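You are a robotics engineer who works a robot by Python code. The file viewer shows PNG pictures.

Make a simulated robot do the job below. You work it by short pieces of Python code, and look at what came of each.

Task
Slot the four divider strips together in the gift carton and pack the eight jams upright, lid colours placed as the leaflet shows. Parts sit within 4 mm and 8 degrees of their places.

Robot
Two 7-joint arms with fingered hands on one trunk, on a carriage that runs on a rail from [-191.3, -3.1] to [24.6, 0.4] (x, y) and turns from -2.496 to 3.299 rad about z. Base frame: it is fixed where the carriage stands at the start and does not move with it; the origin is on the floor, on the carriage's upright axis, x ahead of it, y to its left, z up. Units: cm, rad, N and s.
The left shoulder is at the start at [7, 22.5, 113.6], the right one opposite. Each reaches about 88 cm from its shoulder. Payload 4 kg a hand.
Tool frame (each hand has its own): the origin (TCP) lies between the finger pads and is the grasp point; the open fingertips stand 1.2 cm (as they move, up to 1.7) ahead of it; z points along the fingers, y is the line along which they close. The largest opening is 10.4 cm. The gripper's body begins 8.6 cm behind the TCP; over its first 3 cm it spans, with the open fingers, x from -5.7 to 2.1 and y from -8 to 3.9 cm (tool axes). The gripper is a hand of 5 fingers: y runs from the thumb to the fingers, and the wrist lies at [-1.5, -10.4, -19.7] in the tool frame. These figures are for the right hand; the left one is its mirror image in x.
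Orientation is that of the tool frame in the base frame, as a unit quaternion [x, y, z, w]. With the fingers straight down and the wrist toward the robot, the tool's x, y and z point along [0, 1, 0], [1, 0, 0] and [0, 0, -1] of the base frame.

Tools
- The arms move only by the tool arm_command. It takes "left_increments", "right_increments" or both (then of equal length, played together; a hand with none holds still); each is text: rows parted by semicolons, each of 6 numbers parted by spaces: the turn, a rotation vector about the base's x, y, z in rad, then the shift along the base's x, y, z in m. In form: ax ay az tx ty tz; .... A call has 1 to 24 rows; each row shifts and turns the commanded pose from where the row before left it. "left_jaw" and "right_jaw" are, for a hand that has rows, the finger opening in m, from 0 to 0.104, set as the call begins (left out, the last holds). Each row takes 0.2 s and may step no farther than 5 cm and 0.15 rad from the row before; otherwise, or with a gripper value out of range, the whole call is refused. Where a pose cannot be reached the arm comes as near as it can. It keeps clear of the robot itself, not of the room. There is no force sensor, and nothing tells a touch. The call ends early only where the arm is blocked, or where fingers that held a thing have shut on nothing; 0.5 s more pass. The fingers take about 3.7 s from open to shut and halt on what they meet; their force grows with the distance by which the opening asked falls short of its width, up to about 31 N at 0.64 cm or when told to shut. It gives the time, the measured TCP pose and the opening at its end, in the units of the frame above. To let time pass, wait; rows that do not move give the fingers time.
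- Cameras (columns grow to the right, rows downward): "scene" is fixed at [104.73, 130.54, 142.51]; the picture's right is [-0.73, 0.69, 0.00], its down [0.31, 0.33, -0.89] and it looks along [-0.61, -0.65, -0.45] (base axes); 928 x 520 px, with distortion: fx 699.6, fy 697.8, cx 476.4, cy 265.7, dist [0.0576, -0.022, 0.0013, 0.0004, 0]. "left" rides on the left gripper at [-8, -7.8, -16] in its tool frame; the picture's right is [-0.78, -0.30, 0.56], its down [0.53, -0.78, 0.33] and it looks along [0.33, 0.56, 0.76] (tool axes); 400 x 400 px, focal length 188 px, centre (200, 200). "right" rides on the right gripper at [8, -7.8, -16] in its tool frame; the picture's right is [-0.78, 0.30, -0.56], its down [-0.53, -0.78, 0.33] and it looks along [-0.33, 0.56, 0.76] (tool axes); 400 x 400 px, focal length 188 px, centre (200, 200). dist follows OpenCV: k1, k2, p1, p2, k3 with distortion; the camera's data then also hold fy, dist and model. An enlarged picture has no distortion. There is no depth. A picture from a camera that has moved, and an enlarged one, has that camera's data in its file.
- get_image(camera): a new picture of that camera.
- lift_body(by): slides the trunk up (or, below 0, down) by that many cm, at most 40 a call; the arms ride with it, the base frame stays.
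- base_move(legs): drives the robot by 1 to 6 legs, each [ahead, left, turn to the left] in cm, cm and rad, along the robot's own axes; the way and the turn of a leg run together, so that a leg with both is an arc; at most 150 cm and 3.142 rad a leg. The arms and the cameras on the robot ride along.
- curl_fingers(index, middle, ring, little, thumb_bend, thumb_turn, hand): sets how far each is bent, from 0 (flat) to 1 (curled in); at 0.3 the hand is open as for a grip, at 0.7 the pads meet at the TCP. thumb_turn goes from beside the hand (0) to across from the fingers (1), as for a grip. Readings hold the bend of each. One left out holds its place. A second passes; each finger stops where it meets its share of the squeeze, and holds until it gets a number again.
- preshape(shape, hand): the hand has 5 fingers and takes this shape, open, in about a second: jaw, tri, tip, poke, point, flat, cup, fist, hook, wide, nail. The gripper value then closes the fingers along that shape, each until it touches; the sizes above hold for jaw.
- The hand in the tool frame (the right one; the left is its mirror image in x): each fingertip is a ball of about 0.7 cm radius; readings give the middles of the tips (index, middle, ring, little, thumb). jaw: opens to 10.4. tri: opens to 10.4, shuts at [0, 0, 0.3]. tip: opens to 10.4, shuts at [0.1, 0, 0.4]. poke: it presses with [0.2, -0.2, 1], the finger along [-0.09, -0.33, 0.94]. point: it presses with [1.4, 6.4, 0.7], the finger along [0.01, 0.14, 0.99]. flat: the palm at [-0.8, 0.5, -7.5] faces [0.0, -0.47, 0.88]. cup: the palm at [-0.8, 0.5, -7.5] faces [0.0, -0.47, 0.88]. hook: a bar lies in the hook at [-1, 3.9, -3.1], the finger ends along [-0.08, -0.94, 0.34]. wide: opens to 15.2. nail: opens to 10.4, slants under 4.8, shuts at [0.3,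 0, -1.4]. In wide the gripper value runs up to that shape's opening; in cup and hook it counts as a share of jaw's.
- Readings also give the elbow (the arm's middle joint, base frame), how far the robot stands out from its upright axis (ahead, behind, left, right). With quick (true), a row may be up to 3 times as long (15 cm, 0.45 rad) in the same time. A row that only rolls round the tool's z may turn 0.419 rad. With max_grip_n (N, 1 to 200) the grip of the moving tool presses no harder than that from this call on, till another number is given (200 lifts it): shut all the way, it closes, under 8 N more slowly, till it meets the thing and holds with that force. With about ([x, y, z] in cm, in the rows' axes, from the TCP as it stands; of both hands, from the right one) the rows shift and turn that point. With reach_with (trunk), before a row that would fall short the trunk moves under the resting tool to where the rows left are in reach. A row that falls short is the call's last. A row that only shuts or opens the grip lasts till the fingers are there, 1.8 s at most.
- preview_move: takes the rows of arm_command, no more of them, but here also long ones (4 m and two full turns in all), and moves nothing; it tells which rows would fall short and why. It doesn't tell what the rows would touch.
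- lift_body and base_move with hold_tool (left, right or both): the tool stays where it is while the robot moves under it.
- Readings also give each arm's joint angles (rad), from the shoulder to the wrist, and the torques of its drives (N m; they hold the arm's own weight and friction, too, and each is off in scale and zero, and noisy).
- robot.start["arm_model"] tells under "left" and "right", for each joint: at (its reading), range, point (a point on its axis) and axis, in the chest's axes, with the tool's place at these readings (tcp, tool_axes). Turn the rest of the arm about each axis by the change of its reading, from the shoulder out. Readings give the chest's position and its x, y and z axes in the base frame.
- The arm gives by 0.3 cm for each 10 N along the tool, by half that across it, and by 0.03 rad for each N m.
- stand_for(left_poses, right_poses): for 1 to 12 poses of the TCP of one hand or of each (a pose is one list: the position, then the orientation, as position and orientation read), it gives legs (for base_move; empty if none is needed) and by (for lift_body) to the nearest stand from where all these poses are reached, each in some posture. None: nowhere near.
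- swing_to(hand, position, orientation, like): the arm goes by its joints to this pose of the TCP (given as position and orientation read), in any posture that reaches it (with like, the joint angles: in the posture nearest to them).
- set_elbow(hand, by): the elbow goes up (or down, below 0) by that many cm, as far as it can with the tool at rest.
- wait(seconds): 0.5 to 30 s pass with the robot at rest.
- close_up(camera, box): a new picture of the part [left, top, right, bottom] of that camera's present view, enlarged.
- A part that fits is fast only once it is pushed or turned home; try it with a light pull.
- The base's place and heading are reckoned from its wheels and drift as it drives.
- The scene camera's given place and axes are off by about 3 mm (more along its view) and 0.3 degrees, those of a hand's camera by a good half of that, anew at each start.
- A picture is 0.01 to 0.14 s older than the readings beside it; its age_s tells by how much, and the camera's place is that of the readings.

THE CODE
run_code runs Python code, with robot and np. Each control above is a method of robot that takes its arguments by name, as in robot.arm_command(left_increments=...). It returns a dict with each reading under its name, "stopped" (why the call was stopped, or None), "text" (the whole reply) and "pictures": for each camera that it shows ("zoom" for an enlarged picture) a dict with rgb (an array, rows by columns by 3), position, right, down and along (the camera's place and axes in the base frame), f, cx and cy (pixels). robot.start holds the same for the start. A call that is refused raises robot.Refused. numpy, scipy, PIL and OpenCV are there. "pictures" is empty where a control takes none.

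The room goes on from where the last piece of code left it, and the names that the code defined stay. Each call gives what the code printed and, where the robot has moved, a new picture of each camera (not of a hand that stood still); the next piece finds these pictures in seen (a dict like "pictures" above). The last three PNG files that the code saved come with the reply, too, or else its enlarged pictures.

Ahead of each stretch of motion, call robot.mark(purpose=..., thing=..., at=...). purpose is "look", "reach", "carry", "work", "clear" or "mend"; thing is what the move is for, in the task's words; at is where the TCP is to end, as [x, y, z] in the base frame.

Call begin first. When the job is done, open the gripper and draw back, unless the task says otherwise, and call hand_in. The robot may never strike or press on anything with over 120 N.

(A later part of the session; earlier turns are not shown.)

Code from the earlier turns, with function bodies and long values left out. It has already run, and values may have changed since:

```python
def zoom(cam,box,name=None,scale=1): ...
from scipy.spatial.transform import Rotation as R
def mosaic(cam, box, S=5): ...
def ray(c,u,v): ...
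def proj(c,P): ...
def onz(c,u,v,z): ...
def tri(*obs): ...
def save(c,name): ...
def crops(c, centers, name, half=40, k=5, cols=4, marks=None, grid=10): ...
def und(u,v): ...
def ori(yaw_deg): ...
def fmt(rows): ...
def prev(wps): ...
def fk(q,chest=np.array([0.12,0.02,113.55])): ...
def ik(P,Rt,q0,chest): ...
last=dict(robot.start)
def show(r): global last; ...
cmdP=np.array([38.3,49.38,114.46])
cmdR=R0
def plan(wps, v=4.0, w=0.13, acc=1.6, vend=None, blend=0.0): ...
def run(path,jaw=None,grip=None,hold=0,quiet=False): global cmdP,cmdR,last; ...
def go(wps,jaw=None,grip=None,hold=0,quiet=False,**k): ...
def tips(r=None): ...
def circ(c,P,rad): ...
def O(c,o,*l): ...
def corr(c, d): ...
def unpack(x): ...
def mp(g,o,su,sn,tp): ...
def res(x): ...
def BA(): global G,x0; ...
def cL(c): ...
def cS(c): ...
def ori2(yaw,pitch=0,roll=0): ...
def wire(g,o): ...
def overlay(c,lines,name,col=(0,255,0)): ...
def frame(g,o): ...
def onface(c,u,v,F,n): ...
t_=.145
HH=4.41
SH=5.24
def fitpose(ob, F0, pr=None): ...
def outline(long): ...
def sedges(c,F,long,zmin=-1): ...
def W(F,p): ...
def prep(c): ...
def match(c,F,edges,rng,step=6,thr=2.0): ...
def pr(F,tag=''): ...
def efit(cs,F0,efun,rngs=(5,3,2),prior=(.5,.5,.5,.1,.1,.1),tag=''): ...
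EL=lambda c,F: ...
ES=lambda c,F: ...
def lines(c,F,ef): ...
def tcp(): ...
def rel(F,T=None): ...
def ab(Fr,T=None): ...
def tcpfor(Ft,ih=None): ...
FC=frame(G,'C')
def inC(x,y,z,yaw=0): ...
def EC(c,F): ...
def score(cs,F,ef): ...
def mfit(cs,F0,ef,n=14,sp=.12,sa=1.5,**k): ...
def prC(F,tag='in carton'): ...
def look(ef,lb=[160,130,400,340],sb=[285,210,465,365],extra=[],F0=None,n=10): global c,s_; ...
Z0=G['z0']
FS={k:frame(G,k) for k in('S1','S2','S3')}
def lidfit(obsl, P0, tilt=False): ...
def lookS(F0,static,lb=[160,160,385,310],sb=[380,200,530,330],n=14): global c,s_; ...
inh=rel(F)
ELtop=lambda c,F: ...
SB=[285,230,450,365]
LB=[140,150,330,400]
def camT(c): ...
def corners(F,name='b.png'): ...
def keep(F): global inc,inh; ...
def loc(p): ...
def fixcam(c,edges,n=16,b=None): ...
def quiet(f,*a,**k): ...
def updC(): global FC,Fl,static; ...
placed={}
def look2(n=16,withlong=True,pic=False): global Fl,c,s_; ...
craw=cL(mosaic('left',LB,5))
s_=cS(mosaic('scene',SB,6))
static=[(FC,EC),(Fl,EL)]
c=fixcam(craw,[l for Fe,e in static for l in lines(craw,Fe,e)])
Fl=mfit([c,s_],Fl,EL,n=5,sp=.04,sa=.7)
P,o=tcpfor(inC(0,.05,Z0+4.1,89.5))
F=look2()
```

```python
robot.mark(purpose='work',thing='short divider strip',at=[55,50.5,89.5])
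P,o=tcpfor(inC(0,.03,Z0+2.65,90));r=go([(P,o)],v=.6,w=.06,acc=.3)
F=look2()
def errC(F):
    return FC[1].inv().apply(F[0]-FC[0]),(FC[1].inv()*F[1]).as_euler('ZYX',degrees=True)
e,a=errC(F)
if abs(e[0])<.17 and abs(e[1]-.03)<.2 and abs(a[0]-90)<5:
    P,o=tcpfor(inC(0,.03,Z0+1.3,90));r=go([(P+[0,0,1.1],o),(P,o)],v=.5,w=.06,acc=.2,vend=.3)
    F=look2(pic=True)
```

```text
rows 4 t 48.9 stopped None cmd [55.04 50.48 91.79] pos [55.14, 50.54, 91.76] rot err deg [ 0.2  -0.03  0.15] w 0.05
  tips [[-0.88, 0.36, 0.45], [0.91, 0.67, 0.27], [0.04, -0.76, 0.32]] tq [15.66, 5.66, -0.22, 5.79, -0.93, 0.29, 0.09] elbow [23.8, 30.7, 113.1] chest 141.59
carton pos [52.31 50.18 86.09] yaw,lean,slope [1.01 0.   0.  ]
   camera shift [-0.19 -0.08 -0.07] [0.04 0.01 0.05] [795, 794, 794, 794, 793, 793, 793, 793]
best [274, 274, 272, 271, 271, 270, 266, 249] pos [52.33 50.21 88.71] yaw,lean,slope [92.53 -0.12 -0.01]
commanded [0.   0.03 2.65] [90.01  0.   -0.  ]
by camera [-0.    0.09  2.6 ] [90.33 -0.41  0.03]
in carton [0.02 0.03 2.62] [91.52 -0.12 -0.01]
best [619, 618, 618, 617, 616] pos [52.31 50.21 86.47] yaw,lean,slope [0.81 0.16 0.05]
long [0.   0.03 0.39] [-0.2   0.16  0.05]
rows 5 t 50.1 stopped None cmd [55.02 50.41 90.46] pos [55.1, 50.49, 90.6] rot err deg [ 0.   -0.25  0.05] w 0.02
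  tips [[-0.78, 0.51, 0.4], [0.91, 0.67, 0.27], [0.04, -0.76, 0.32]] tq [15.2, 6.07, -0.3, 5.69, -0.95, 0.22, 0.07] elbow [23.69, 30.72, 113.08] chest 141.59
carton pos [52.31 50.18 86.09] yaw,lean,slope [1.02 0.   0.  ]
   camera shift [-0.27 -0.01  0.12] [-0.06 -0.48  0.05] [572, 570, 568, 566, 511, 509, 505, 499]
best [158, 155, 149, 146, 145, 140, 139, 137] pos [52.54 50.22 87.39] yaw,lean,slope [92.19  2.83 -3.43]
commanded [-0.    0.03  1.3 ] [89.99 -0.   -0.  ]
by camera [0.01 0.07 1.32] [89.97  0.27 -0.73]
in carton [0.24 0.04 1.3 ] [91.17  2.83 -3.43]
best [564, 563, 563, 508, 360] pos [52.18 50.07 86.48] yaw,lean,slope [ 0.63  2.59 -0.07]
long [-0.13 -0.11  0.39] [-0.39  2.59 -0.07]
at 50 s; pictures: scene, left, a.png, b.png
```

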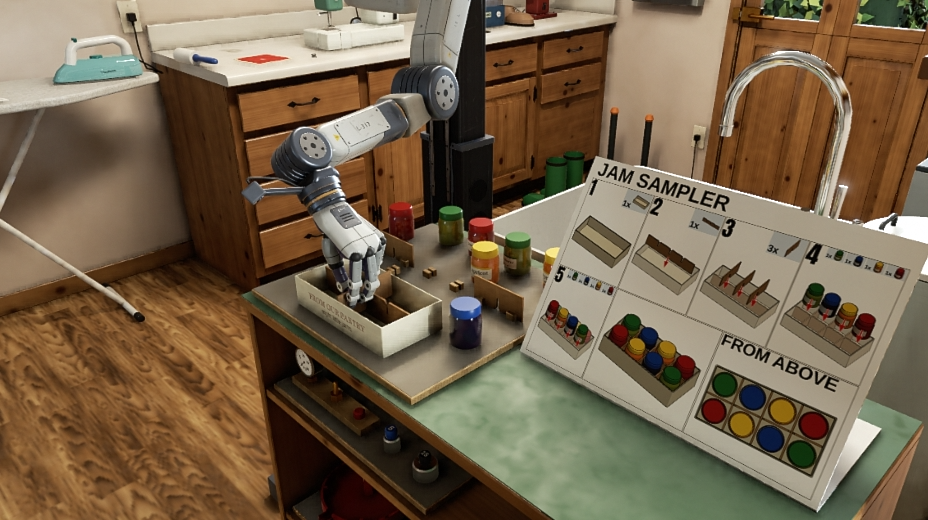

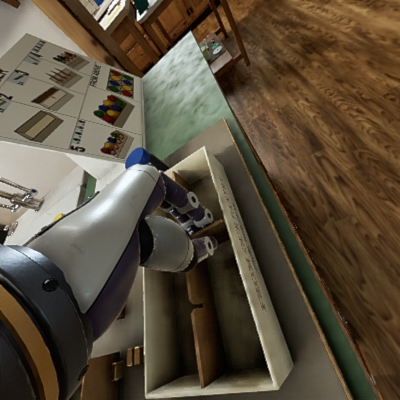

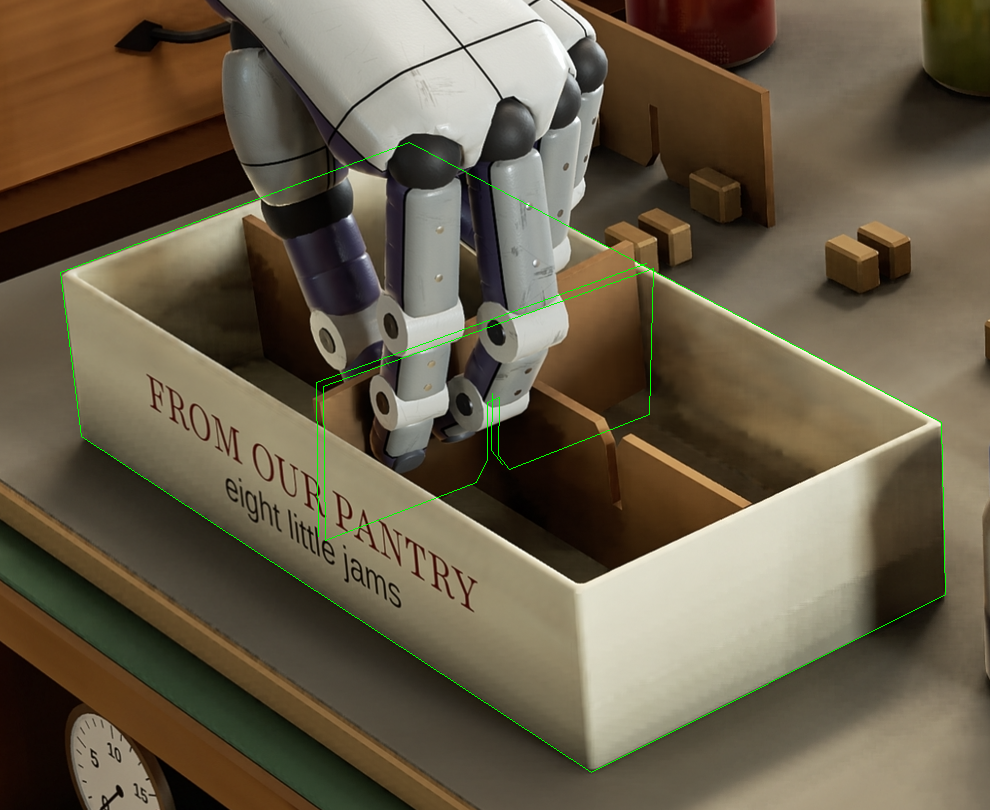

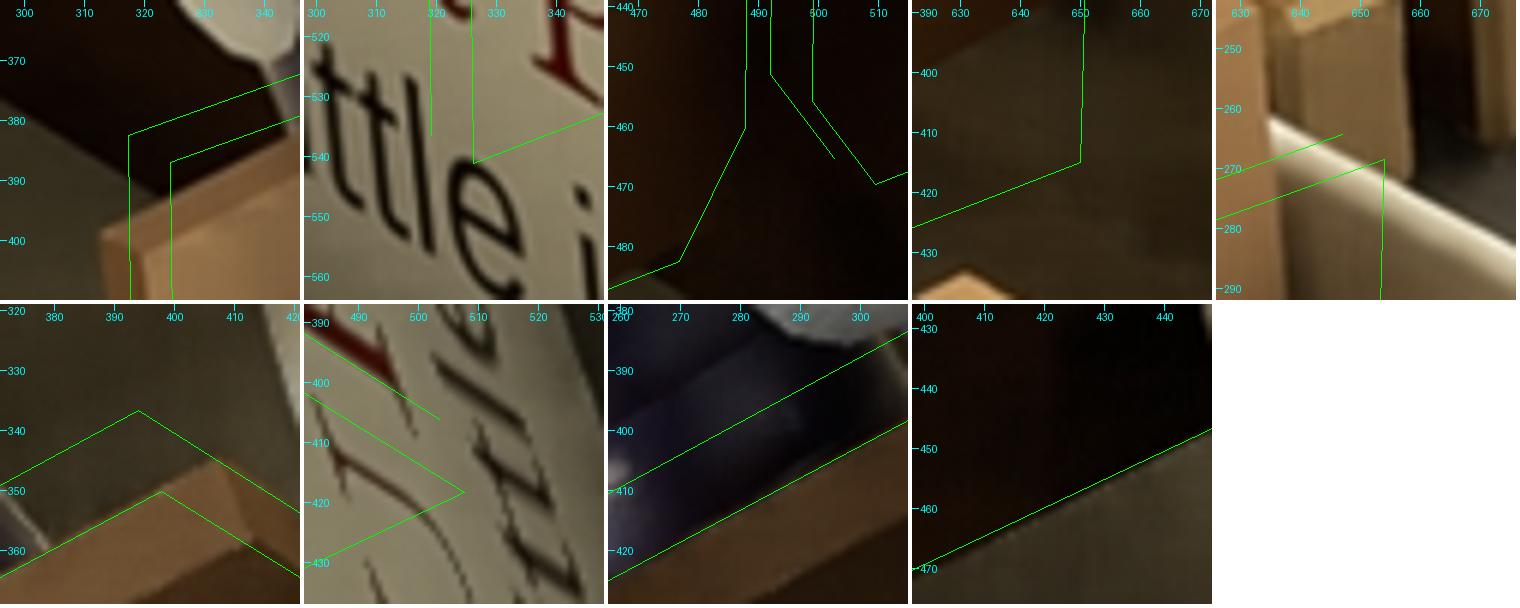

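```python
craw=cL(mosaic('left',LB,5));c=fixcam(craw,lines(craw,FC,EC))
crops(s_,[(630,245),(642,392)],'c.png',cols=2)
F=fitpose([(c,(t_,-SH,HH),407.5,344.5),(c,(-t_,-SH,HH),413,358),(s_,(t_,-SH,HH),319.7,402),(s_,(-t_,-SH,HH),312.5,398.3),(s_,(t_,SH,HH),633,244),(s_,(t_,SH,0),645,389)],F)
F=mfit([c,s_],F,ES,n=12,sp=.05,sa=1);prC(F);keep(F);corners(F)
Fl=mfit([c,s_],Fl,EL,n=15,sp=.08,sa=1);prC(Fl,'long')
overlay(c,lines(c,F,ES)+lines(c,FC,EC)+lines(c,Fl,EL),'a.png')
print('corners in carton',FC[1].inv().apply(W(F,[(0,-SH,0),(0,-SH,3.7),(0,SH,0),(0,0,2.24)])-FC[0]).round(2))
```

```text
camera shift [-0.11 -0.05 -0.01] [ 0.02 -0.    0.02] [405, 405, 405, 405, 405, 405, 405, 405]
pos [52.29 50.01 87.43] yaw,lean(y),slope(x) deg [95.61  0.21  1.64] rms 0.16 sd [0.01 0.04 0.02] [0.65 0.13 0.24]
best [219, 217, 217, 216, 216, 215, 214, 213] pos [52.27 50.04 87.43] yaw,lean,slope [95.81 -0.23  1.73]
in carton [-0.04 -0.13  1.34] [94.79 -0.23  1.73]
best [617, 616, 616, 616, 615, 615, 615, 614] pos [52.18 50.07 86.48] yaw,lean,slope [0.63 3.04 0.08]
long [-0.13 -0.1   0.39] [-0.39  3.04  0.08]
corners in carton [[ 5.18  0.31  1.19]
 [ 5.3   0.3   4.88]
 [-5.26 -0.57  1.5 ]
 [ 0.03 -0.14  3.58]]
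at 50 s; pictures: c.png, b.png, a.png
```

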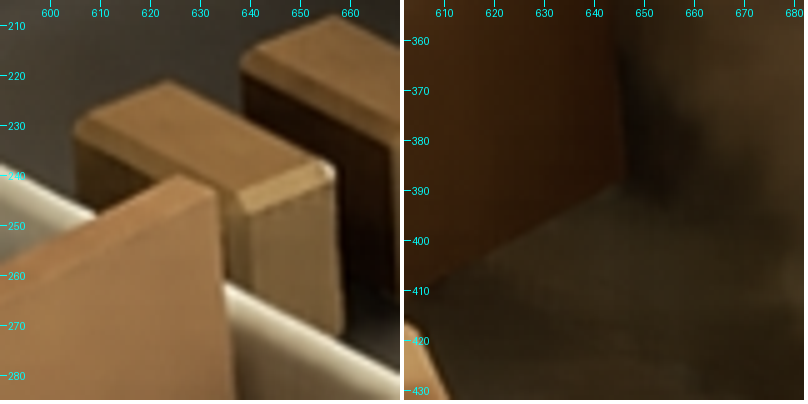

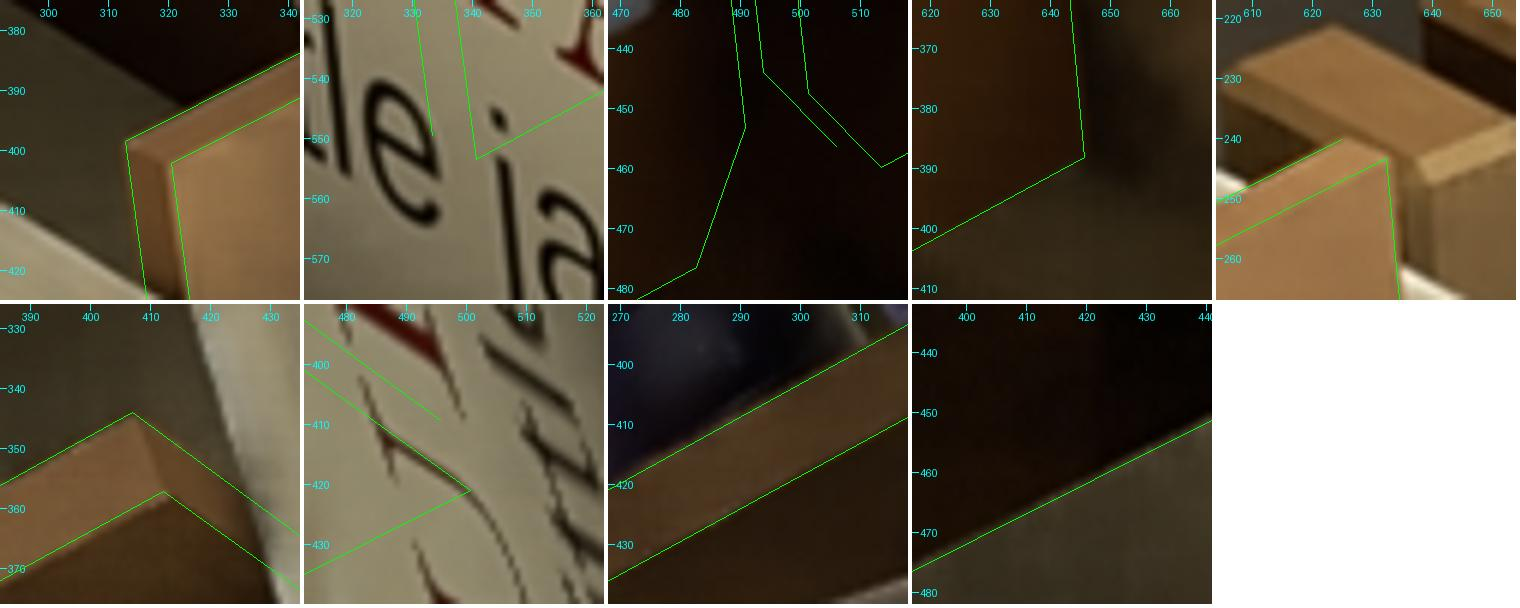

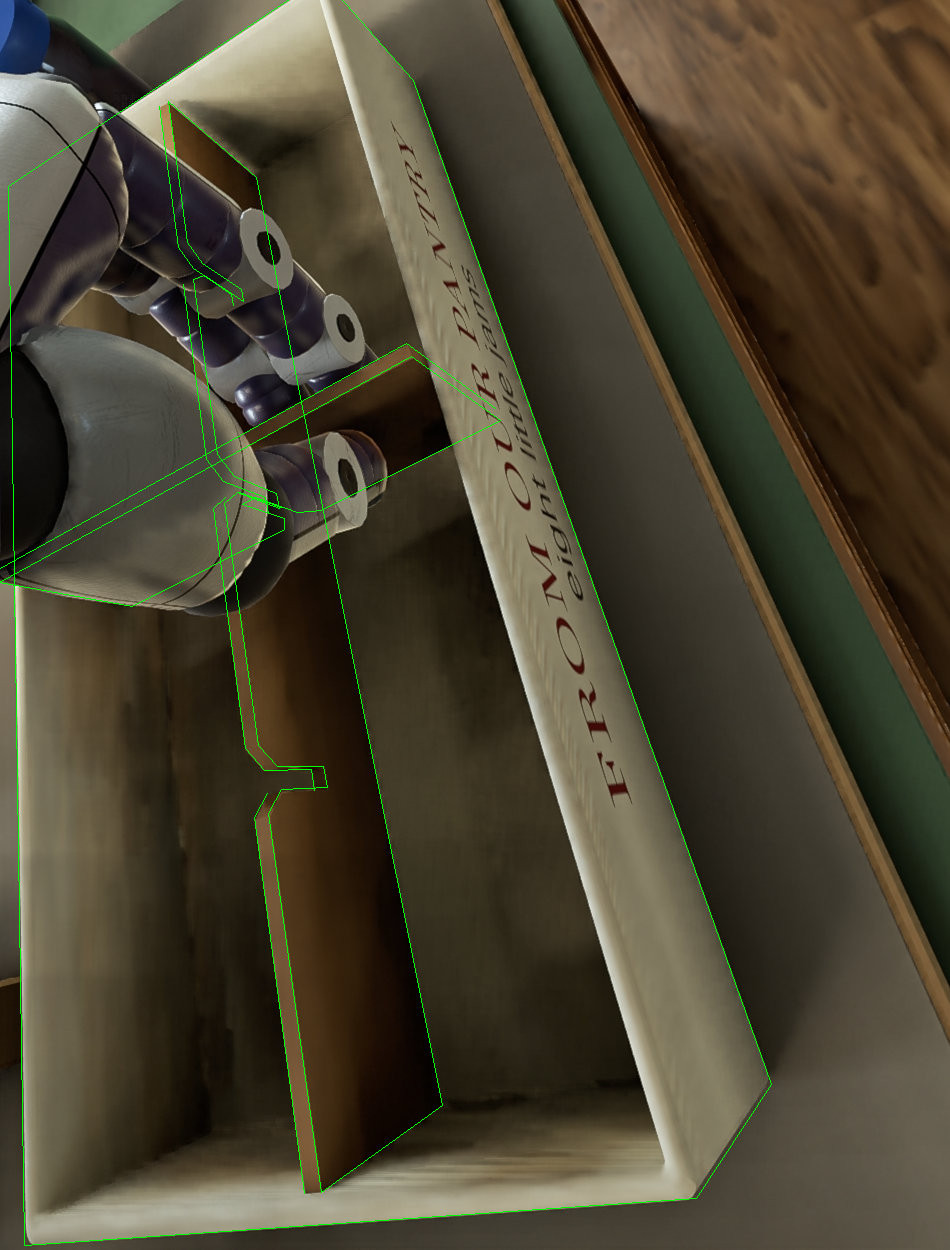

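```python
def look2(n=20,withlong=True,pic=False):
    global c,s_,Fl
    c=cL(mosaic('left',LB,5));s_=cS(mosaic('scene',SB,6));updC()
    c=fixcam(c,lines(c,FC,EC),n=10)
    F0=ab(inc,camT(c));g=W(F0,(0,goff,2.85));cand=[]
    for dy in np.arange(-12,12.1,1.5):
        for ds in (-2,0,2):
            Rr=F0[1]*R.from_euler('ZX',[dy,ds],degrees=True);Fi=(g-Rr.apply((0,goff,2.85)),Rr)
            try:
                Fi=quiet(efit,[c,s_],Fi,ES,rngs=(7,3));cand.append((score([c,s_],Fi,ES),Fi))
            except Exception: pass
    cand.sort(key=lambda a:-a[0])
    F=mfit([c,s_],cand[0][1],ES,n=n,sp=.07,sa=1.2);prC(ab(inh),'commanded');prC(F0,'by camera');prC(F)
    if withlong: Fl=mfit([c,s_],Fl,EL,n=10,sp=.07,sa=1);prC(Fl,'long')
    if pic: overlay(s_,lines(s_,F,ES)+lines(s_,FC,EC),'a.png')
    corners(F);keep(F);return F
goff=-2.55
P,o=tcpfor(inC(0,0,Z0+.42,90.3));r=go([(P+[0,0,.55],o),(P,o)],v=.4,w=.04,acc=.2,vend=.2)
F=look2(pic=True)
```

```text
rows 6 t 51.6 stopped None cmd [54.99 50.34 89.62] pos [54.82, 50.35, 89.65] rot err deg [0.15 0.11 0.04] w 0.02
  tips [[-0.78, 0.51, 0.4], [0.91, 0.67, 0.27], [0.04, -0.76, 0.32]] tq [14.34, 5.48, -0.13, 5.74, -0.96, 0.31, 0.09] elbow [22.33, 31.02, 112.09] chest 141.59
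carton pos [52.31 50.18 86.09] yaw,lean,slope [1.03 0.   0.  ]
   camera shift [-0.18  0.01 -0.07] [ 0.09 -0.    0.06] [293, 292, 291, 291, 291, 290, 290, 248]
best [231, 222, 221, 221, 220, 219, 219, 218] pos [52.3  50.16 86.51] yaw,lean,slope [90.55  0.68 -0.07]
commanded [0.   0.   0.42] [90.3 -0.  -0. ]
by camera [-0.05 -0.02  0.44] [90.24 -0.08  0.23]
in carton [-0.01 -0.02  0.42] [89.52  0.68 -0.07]
best [567, 520, 419, 399, 353, 351, 319, 307] pos [52.2  50.06 86.42] yaw,lean,slope [ 0.77  0.07 -0.13]
long [-0.1  -0.12  0.33] [-0.26  0.07 -0.13]
at 52 s; pictures: scene, left, a.png, b.png
```

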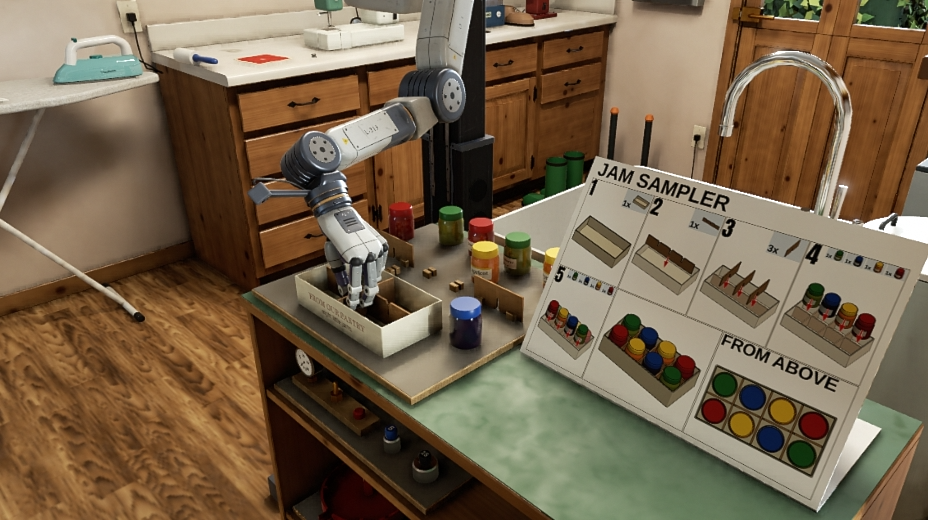

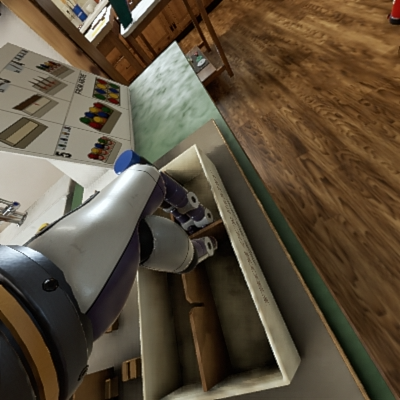

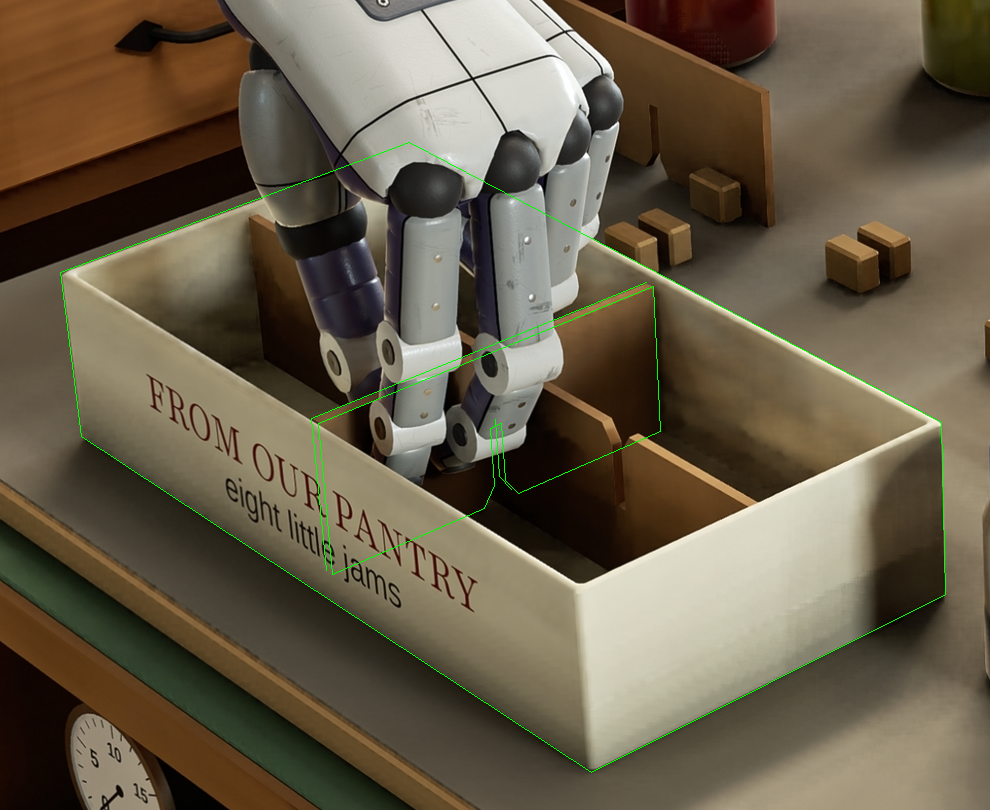

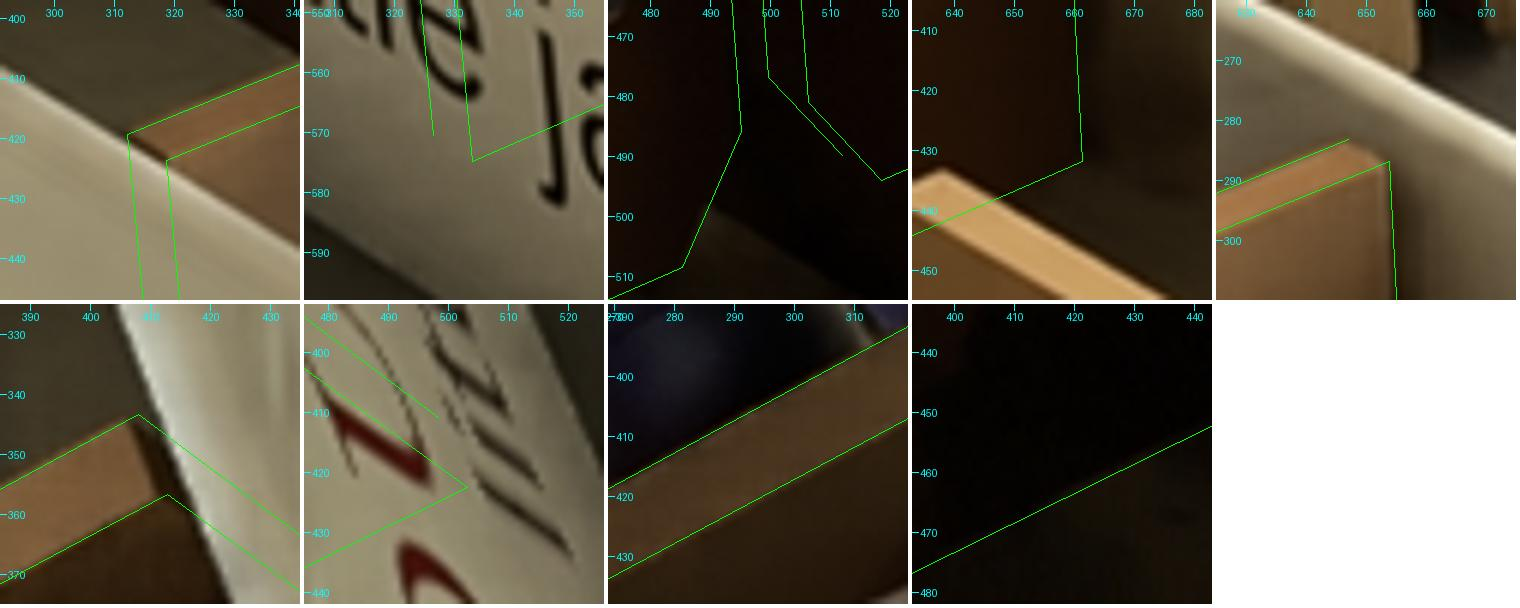

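```python
r=go([(cmdP+[0,0,-.13],cmdR)],v=.2,acc=.3)
placed['S2']=inC(0,0,Z0+.4,90)
robot.mark(purpose='clear',thing='short divider strip',at=[55,50.3,94])
r=run([],jaw=1.6,hold=1)
og=ori2(2.3,-4.5)
goff=2.55
P=W(FS['S1'],(.05,goff,0))*[1,1,0]+[0,0,89.0]
robot.mark(purpose='reach',thing='short divider strip',at=P.round(1).tolist())
r=go([(cmdP*[1,1,0]+[0,0,95.0],cmdR),(P+[0,0,5.5],og),(P,og)],v=2.6,w=.14,acc=.7,vend=.6,blend=2.2)
s_=cS(mosaic('scene',SB,6));updC()
Fl=mfit([s_],inC(0,0,Z0+.4),EL,n=8,prior=(.3,.3,.001,.001,.05,.05));prC(Fl,'long')
placed['S2']=mfit([s_],placed['S2'],ES,n=8,prior=(.3,.3,.001,.05,.001,.1));prC(placed['S2'],'S2')
overlay(s_,lines(s_,Fl,EL)+lines(s_,placed['S2'],ES),'b.png')
cpre=cL(mosaic('left',[160,160,385,310],5));overlay(cpre,lines(cpre,FS['S1'],ES),'a.png')
F=mfit([cpre],FS['S1'],ES,n=6);print('grip point',rel((W(F,(0,goff,2.55)),F[1]),(np.array(last['left_position']),cmdR))[0].round(2))
```

```text
rows 1 t 52.1 stopped None cmd [54.99 50.34 89.49] pos [54.82, 50.34, 89.6] rot err deg [ 0.27 -0.01  0.04] w 0.02
  tips [[-0.78, 0.51, 0.4], [0.91, 0.67, 0.27], [0.04, -0.76, 0.32]] tq [14.13, 5.26, -0.1, 5.43, -0.8, 0.25, 0.04] elbow [22.24, 30.95, 112.19] chest 141.59
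rows 1 t 53.4 stopped None cmd [54.99 50.34 89.49] pos [54.98, 50.27, 89.6] rot err deg [0.14 0.22 0.16] w 1.62
  tips [[-0.96, 1.46, 0.46], [0.91, 1.44, 0.42], [0.01, -1.61, 0.31]] tq [14.18, 6.0, -0.06, 5.82, -0.87, 0.27, 0.05] elbow [22.24, 30.95, 112.19] chest 141.59
rows 20 t 57.8 stopped None cmd [36.86 39.48 89.  ] pos [36.89, 39.54, 89.18] rot err deg [-0.09 -0.04 -0.03] w 1.62
  tips [[-0.96, 1.46, 0.46], [0.91, 1.44, 0.42], [0.01, -1.61, 0.31]] tq [1.83, 7.67, 4.23, 4.55, -0.34, 0.89, 0.07] elbow [-4.84, 44.96, 119.02] chest 141.61
carton pos [52.31 50.19 86.09] yaw,lean,slope [1.03 0.   0.  ]
best [294, 293, 292, 289, 289, 225, 157, 139] pos [52.34 50.29 86.57] yaw,lean,slope [0.61 0.2  0.05]
long [0.03 0.11 0.48] [-0.42  0.2   0.05]
best [178, 178, 177, 171, 170, 162, 161, 93] pos [52.4  50.26 86.57] yaw,lean,slope [90.62  0.31  0.09]
S2 [0.09 0.07 0.48] [89.6   0.31  0.09]
best [246, 245, 245, 244, 170, 139] pos [36.79 36.9  86.03] yaw,lean,slope [ 0.85  0.11 -0.04]
grip point [-0.09 -0.18  0.59]
at 58 s; pictures: scene, left, b.png, a.png
```

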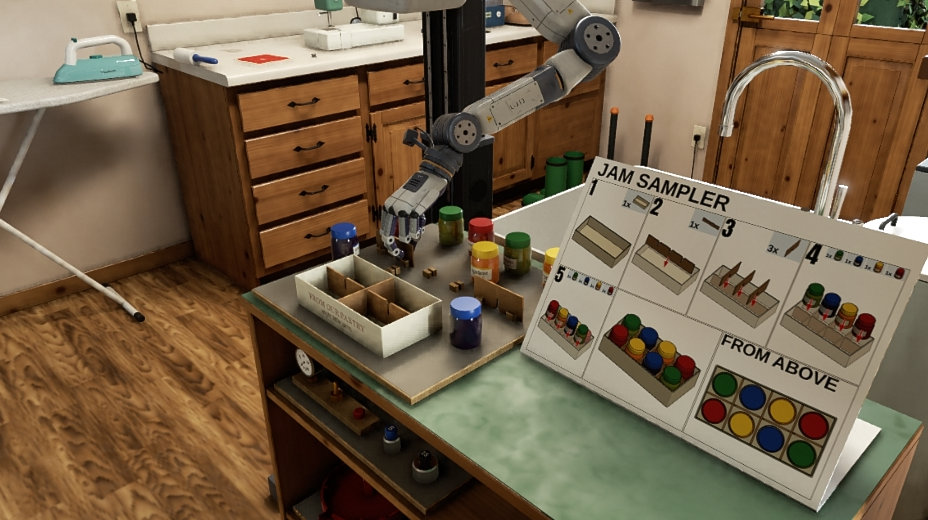

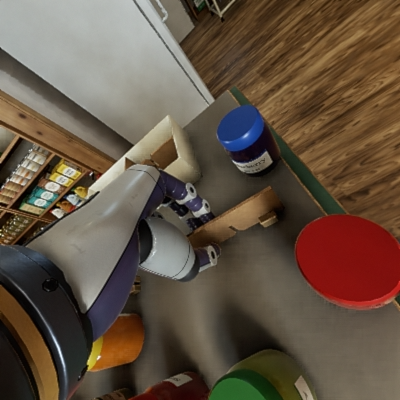

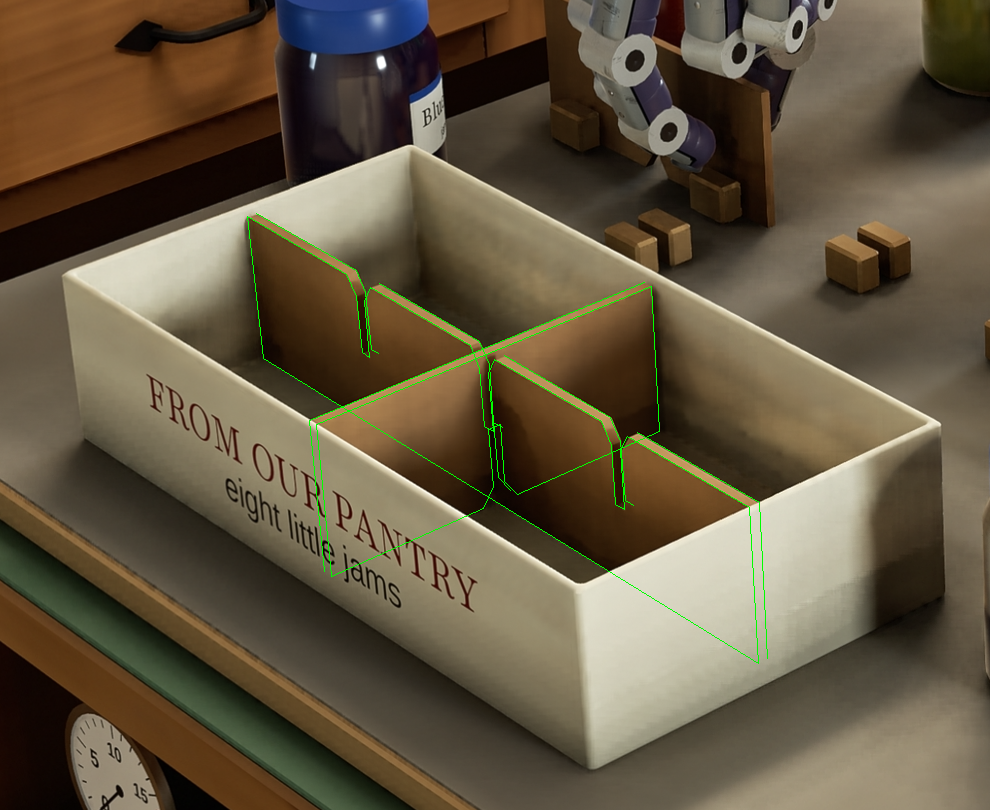

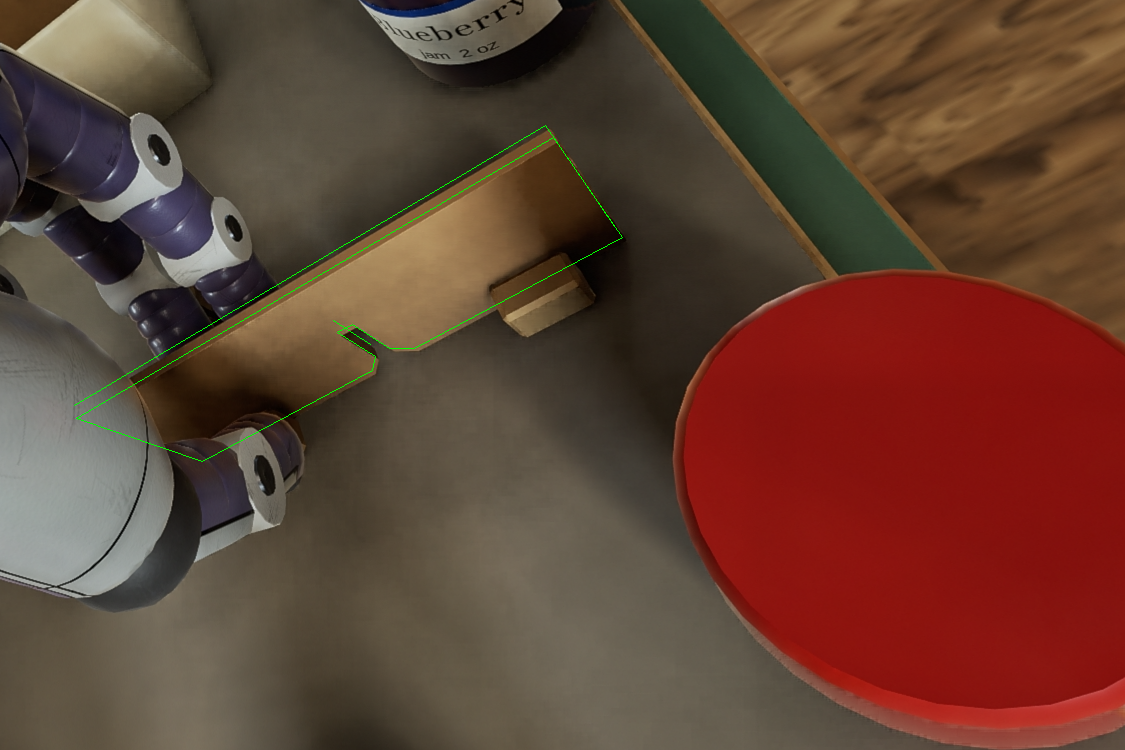

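```python
Fl=(W(FC,(-.06,0,.4)),FC[1]*R.from_euler('z',-.35,degrees=True));placed['S2']=inC(0,-.03,Z0+.4,89.6)
r=run([],jaw=0,grip=9,hold=1)
def lookP(F0,lb=[160,160,385,310],sb=[350,200,470,300],sh=np.zeros(3),n=20):
    global c,s_
    c=cL(mosaic('left',lb,5));c['position']=c['position']+sh;s_=cS(mosaic('scene',sb,6))
    F=mfit([c],F0,ES,n=n);Fs=mfit([s_],F,ES,n=8,prior=(.05,.05,.05,.1,.1,.1));pr(F0,'was')
    overlay(c,lines(c,F,ES),'a.png');keep(F);return F
F=lookP(FS['S1'])
```

```text
rows 1 t 58.9 stopped None cmd [36.86 39.48 89.  ] pos [36.92, 39.54, 89.2] rot err deg [-0.09 -0.04  0.05] w 0.01
  tips [[-0.82, 0.56, 0.32], [0.76, 0.46, 0.4], [-0.03, -0.97, 0.23]] tq [0.99, 7.94, 3.86, 4.24, -0.25, 0.74, 0.04] elbow [-4.84, 44.96, 119.02] chest 141.6
best [188, 176, 175, 175, 175, 175, 174, 174] pos [36.65 36.91 85.86] yaw,lean,slope [ 1.01 -1.82  0.17]
best [140, 105, 94, 93, 89, 86, 80, 75] pos [36.77 36.74 85.98] yaw,lean,slope [ 0.98 -5.79 -0.11]
was pos [36.85 36.93 86.09] yaw,lean,slope [0.9 0.  0. ]
at 59 s; pictures: scene, left, a.png
```

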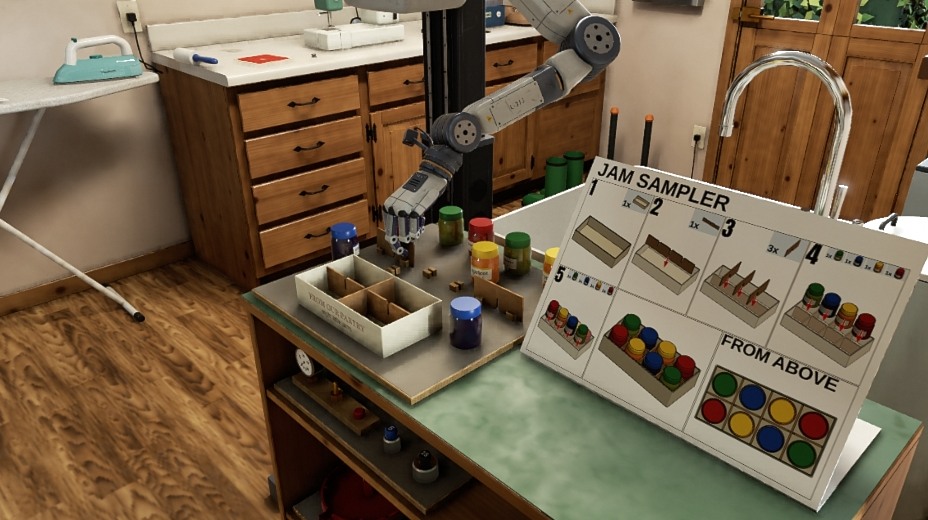

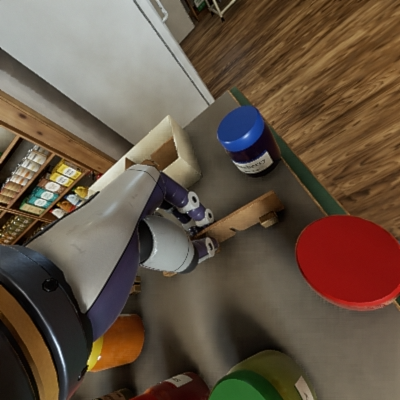

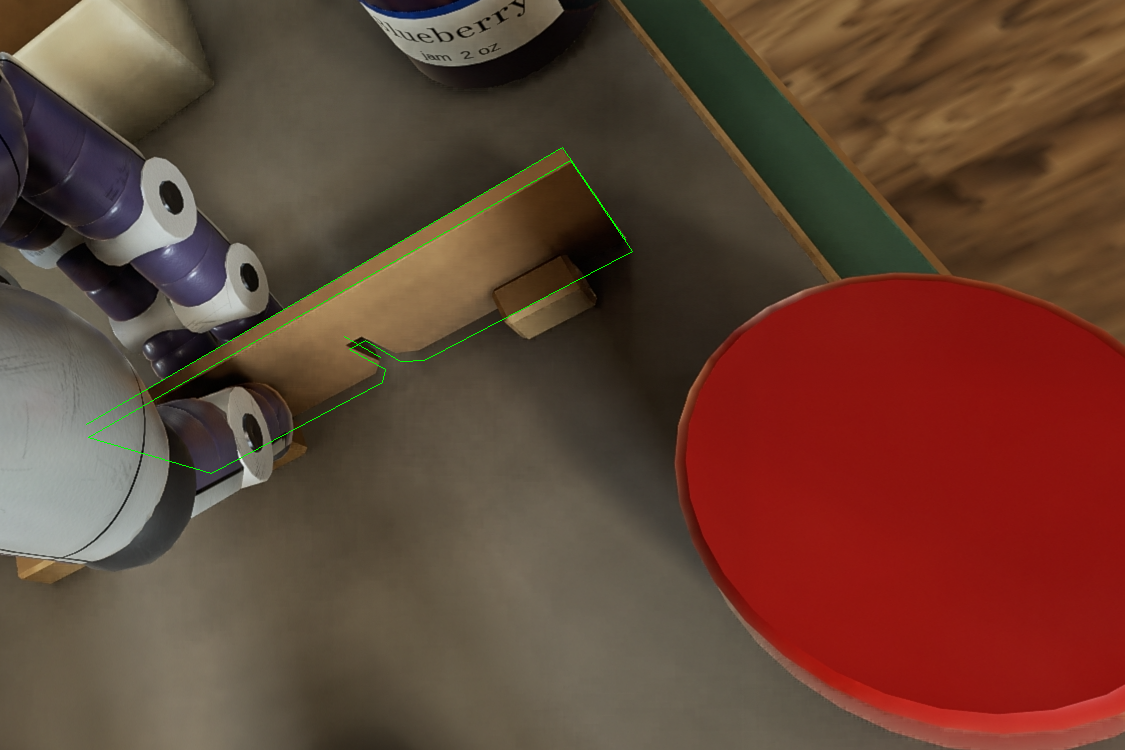

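```python
def lookP(F0,lb=[160,160,385,310],sb=[350,200,470,300],sh=np.zeros(3),leans=(-6,-3,0,3,6)):
    global c,s_
    c=cL(mosaic('left',lb,5));c['position']=c['position']+sh;s_=cS(mosaic('scene',sb,6));out=[]
    for l in leans:
        Fi=quiet(mfit,[c,s_],(F0[0],F0[1]*R.from_euler('y',l,degrees=True)),ES,n=8,sp=.08,sa=1.2);out.append((score([c,s_],Fi,ES),Fi))
    out.sort(key=lambda a:-a[0]);F=out[0][1];pr(F,str([int(a[0]) for a in out]));pr(F0,'was')
    overlay(c,lines(c,F,ES),'a.png');keep(F);return F
robot.mark(purpose='carry',thing='short divider strip',at=[49.9,44.7,89.5])
r=go([(cmdP+[.35,0,.1],cmdR)],v=.3,acc=.3)
F=lookP(FS['S1'],sh=np.array([.06,.03,.06]))
```

```text
rows 3 t 59.9 stopped None cmd [37.21 39.48 89.1 ] pos [37.11, 39.56, 89.21] rot err deg [-0.09 -0.04  0.05] w 0.01
  tips [[-0.82, 0.56, 0.32], [0.87, 0.45, 0.39], [0.03, -0.94, 0.23]] tq [1.45, 7.89, 4.23, 4.82, -0.22, 0.9, 0.06] elbow [-4.76, 44.71, 118.89] chest 141.61
[343, 342, 254, 239, 159] pos [36.95 36.93 86.19] yaw,lean,slope [1.3  0.   0.81]
was pos [36.85 36.93 86.09] yaw,lean,slope [0.9 0.  0. ]
at 60 s; pictures: scene, a.png
```

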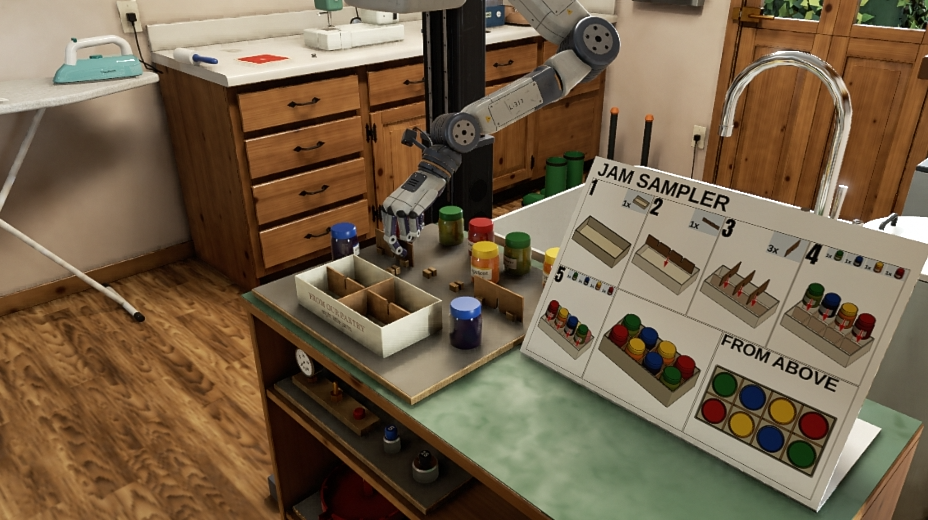

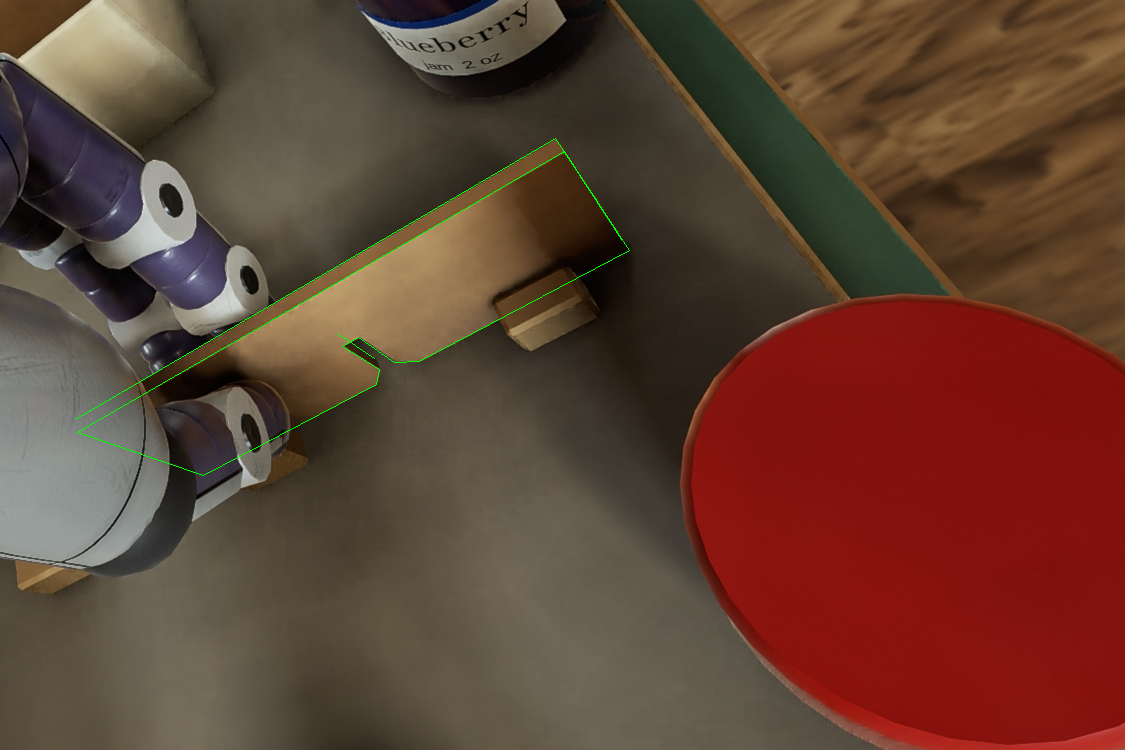

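```python
r=go([(cmdP+[-.05,0,.5],cmdR),(cmdP+[-.05,0,1.8],cmdR)],v=.7,acc=.3,vend=.5)
F=lookP(ab(inh),leans=(-3,0,3))
```

```text
rows 5 t 61.3 stopped None cmd [37.16 39.48 90.9 ] pos [37.11, 39.44, 91.23] rot err deg [-0.09 -0.04  0.05] w 0.01
  tips [[-0.82, 0.56, 0.32], [0.87, 0.45, 0.39], [0.03, -0.94, 0.23]] tq [1.08, 8.62, 4.34, 4.75, -0.22, 0.89, 0.07] elbow [-5.08, 45.62, 119.64] chest 141.61
[369, 251, 249] pos [37.01 37.01 88.07] yaw,lean,slope [1.91 0.15 1.5 ]
was pos [36.9  36.93 87.99] yaw,lean,slope [1.3  0.   0.81]
at 61 s; pictures: scene, left, a.png
```

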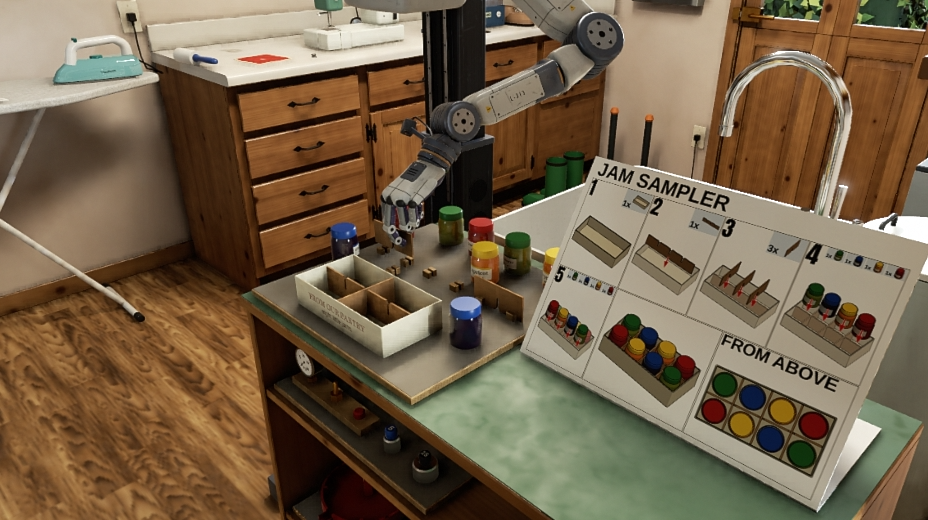

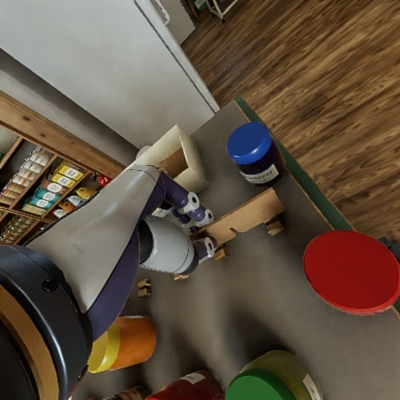

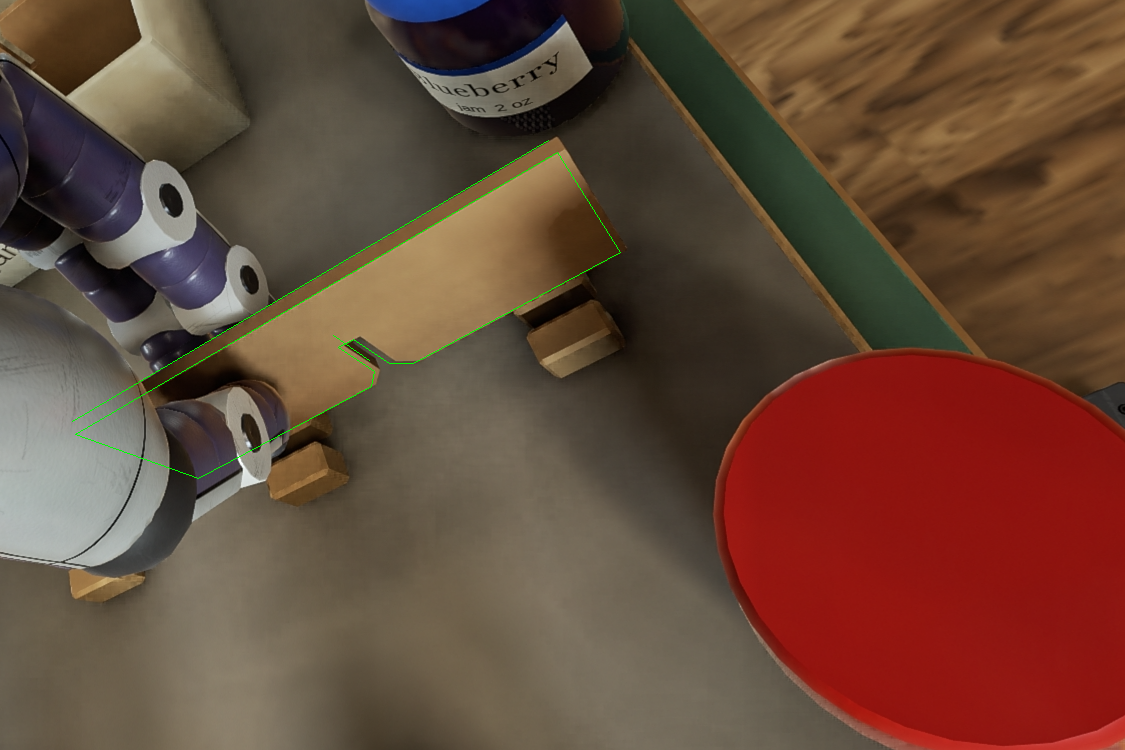

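```python
ys=-5.5
P,o=tcpfor(inC(0,ys,Z0+5.55,90));print(P)
print(prev([(cmdP*[1,1,0]+[0,0,P[2]+2.3],cmdR),(P+[0,0,2.0],o),(P,o)]).split('\n')[0])
r=go([(cmdP*[1,1,0]+[0,0,P[2]+2.5],cmdR),(P+[0,0,2.0],o),(P,o)],v=2.5,w=.14,acc=.8,vend=.5,blend=2.2)
LB=[140,140,340,390]
F=look2()
overlay(c,lines(c,F,ES)+lines(c,FC,EC)+lines(c,Fl,EL),'a.png')
```

```text
[49.87653984 44.86444477 94.40694898]
every row is in reach
rows 19 t 65.6 stopped None cmd [49.88 44.86 94.41] pos [50.01, 44.86, 94.53] rot err deg [-0.07  0.07 -0.1 ] w 0.01
  tips [[-0.82, 0.56, 0.32], [0.77, 0.55, 0.42], [0.03, -0.94, 0.23]] tq [11.28, 4.67, 0.62, 5.66, -0.91, 0.37, 0.11] elbow [16.43, 29.65, 109.52] chest 141.62
carton pos [52.31 50.17 86.09] yaw,lean,slope [1.02 0.   0.  ]
   camera shift [-0.28 -0.1  -0.16] [0.12 0.   0.05] [263, 255, 253, 252, 250, 249, 234, 232]
best [475, 474, 474, 474, 474, 474, 474, 474] pos [52.45 44.66 91.67] yaw,lean,slope [90.73  0.19 -2.6 ]
commanded [ 0.   -5.49  5.55] [90. -0. -0.]
by camera [-0.22 -5.45  5.33] [90.02  0.03  0.09]
in carton [ 0.04 -5.52  5.58] [89.71  0.19 -2.6 ]
best [563, 563, 563, 563, 563, 562, 561, 347] pos [52.25 50.14 86.46] yaw,lean,slope [ 0.65  0.05 -0.01]
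long [-0.06 -0.04  0.37] [-0.38  0.05 -0.01]
at 66 s; pictures: scene, left, b.png, a.png
```

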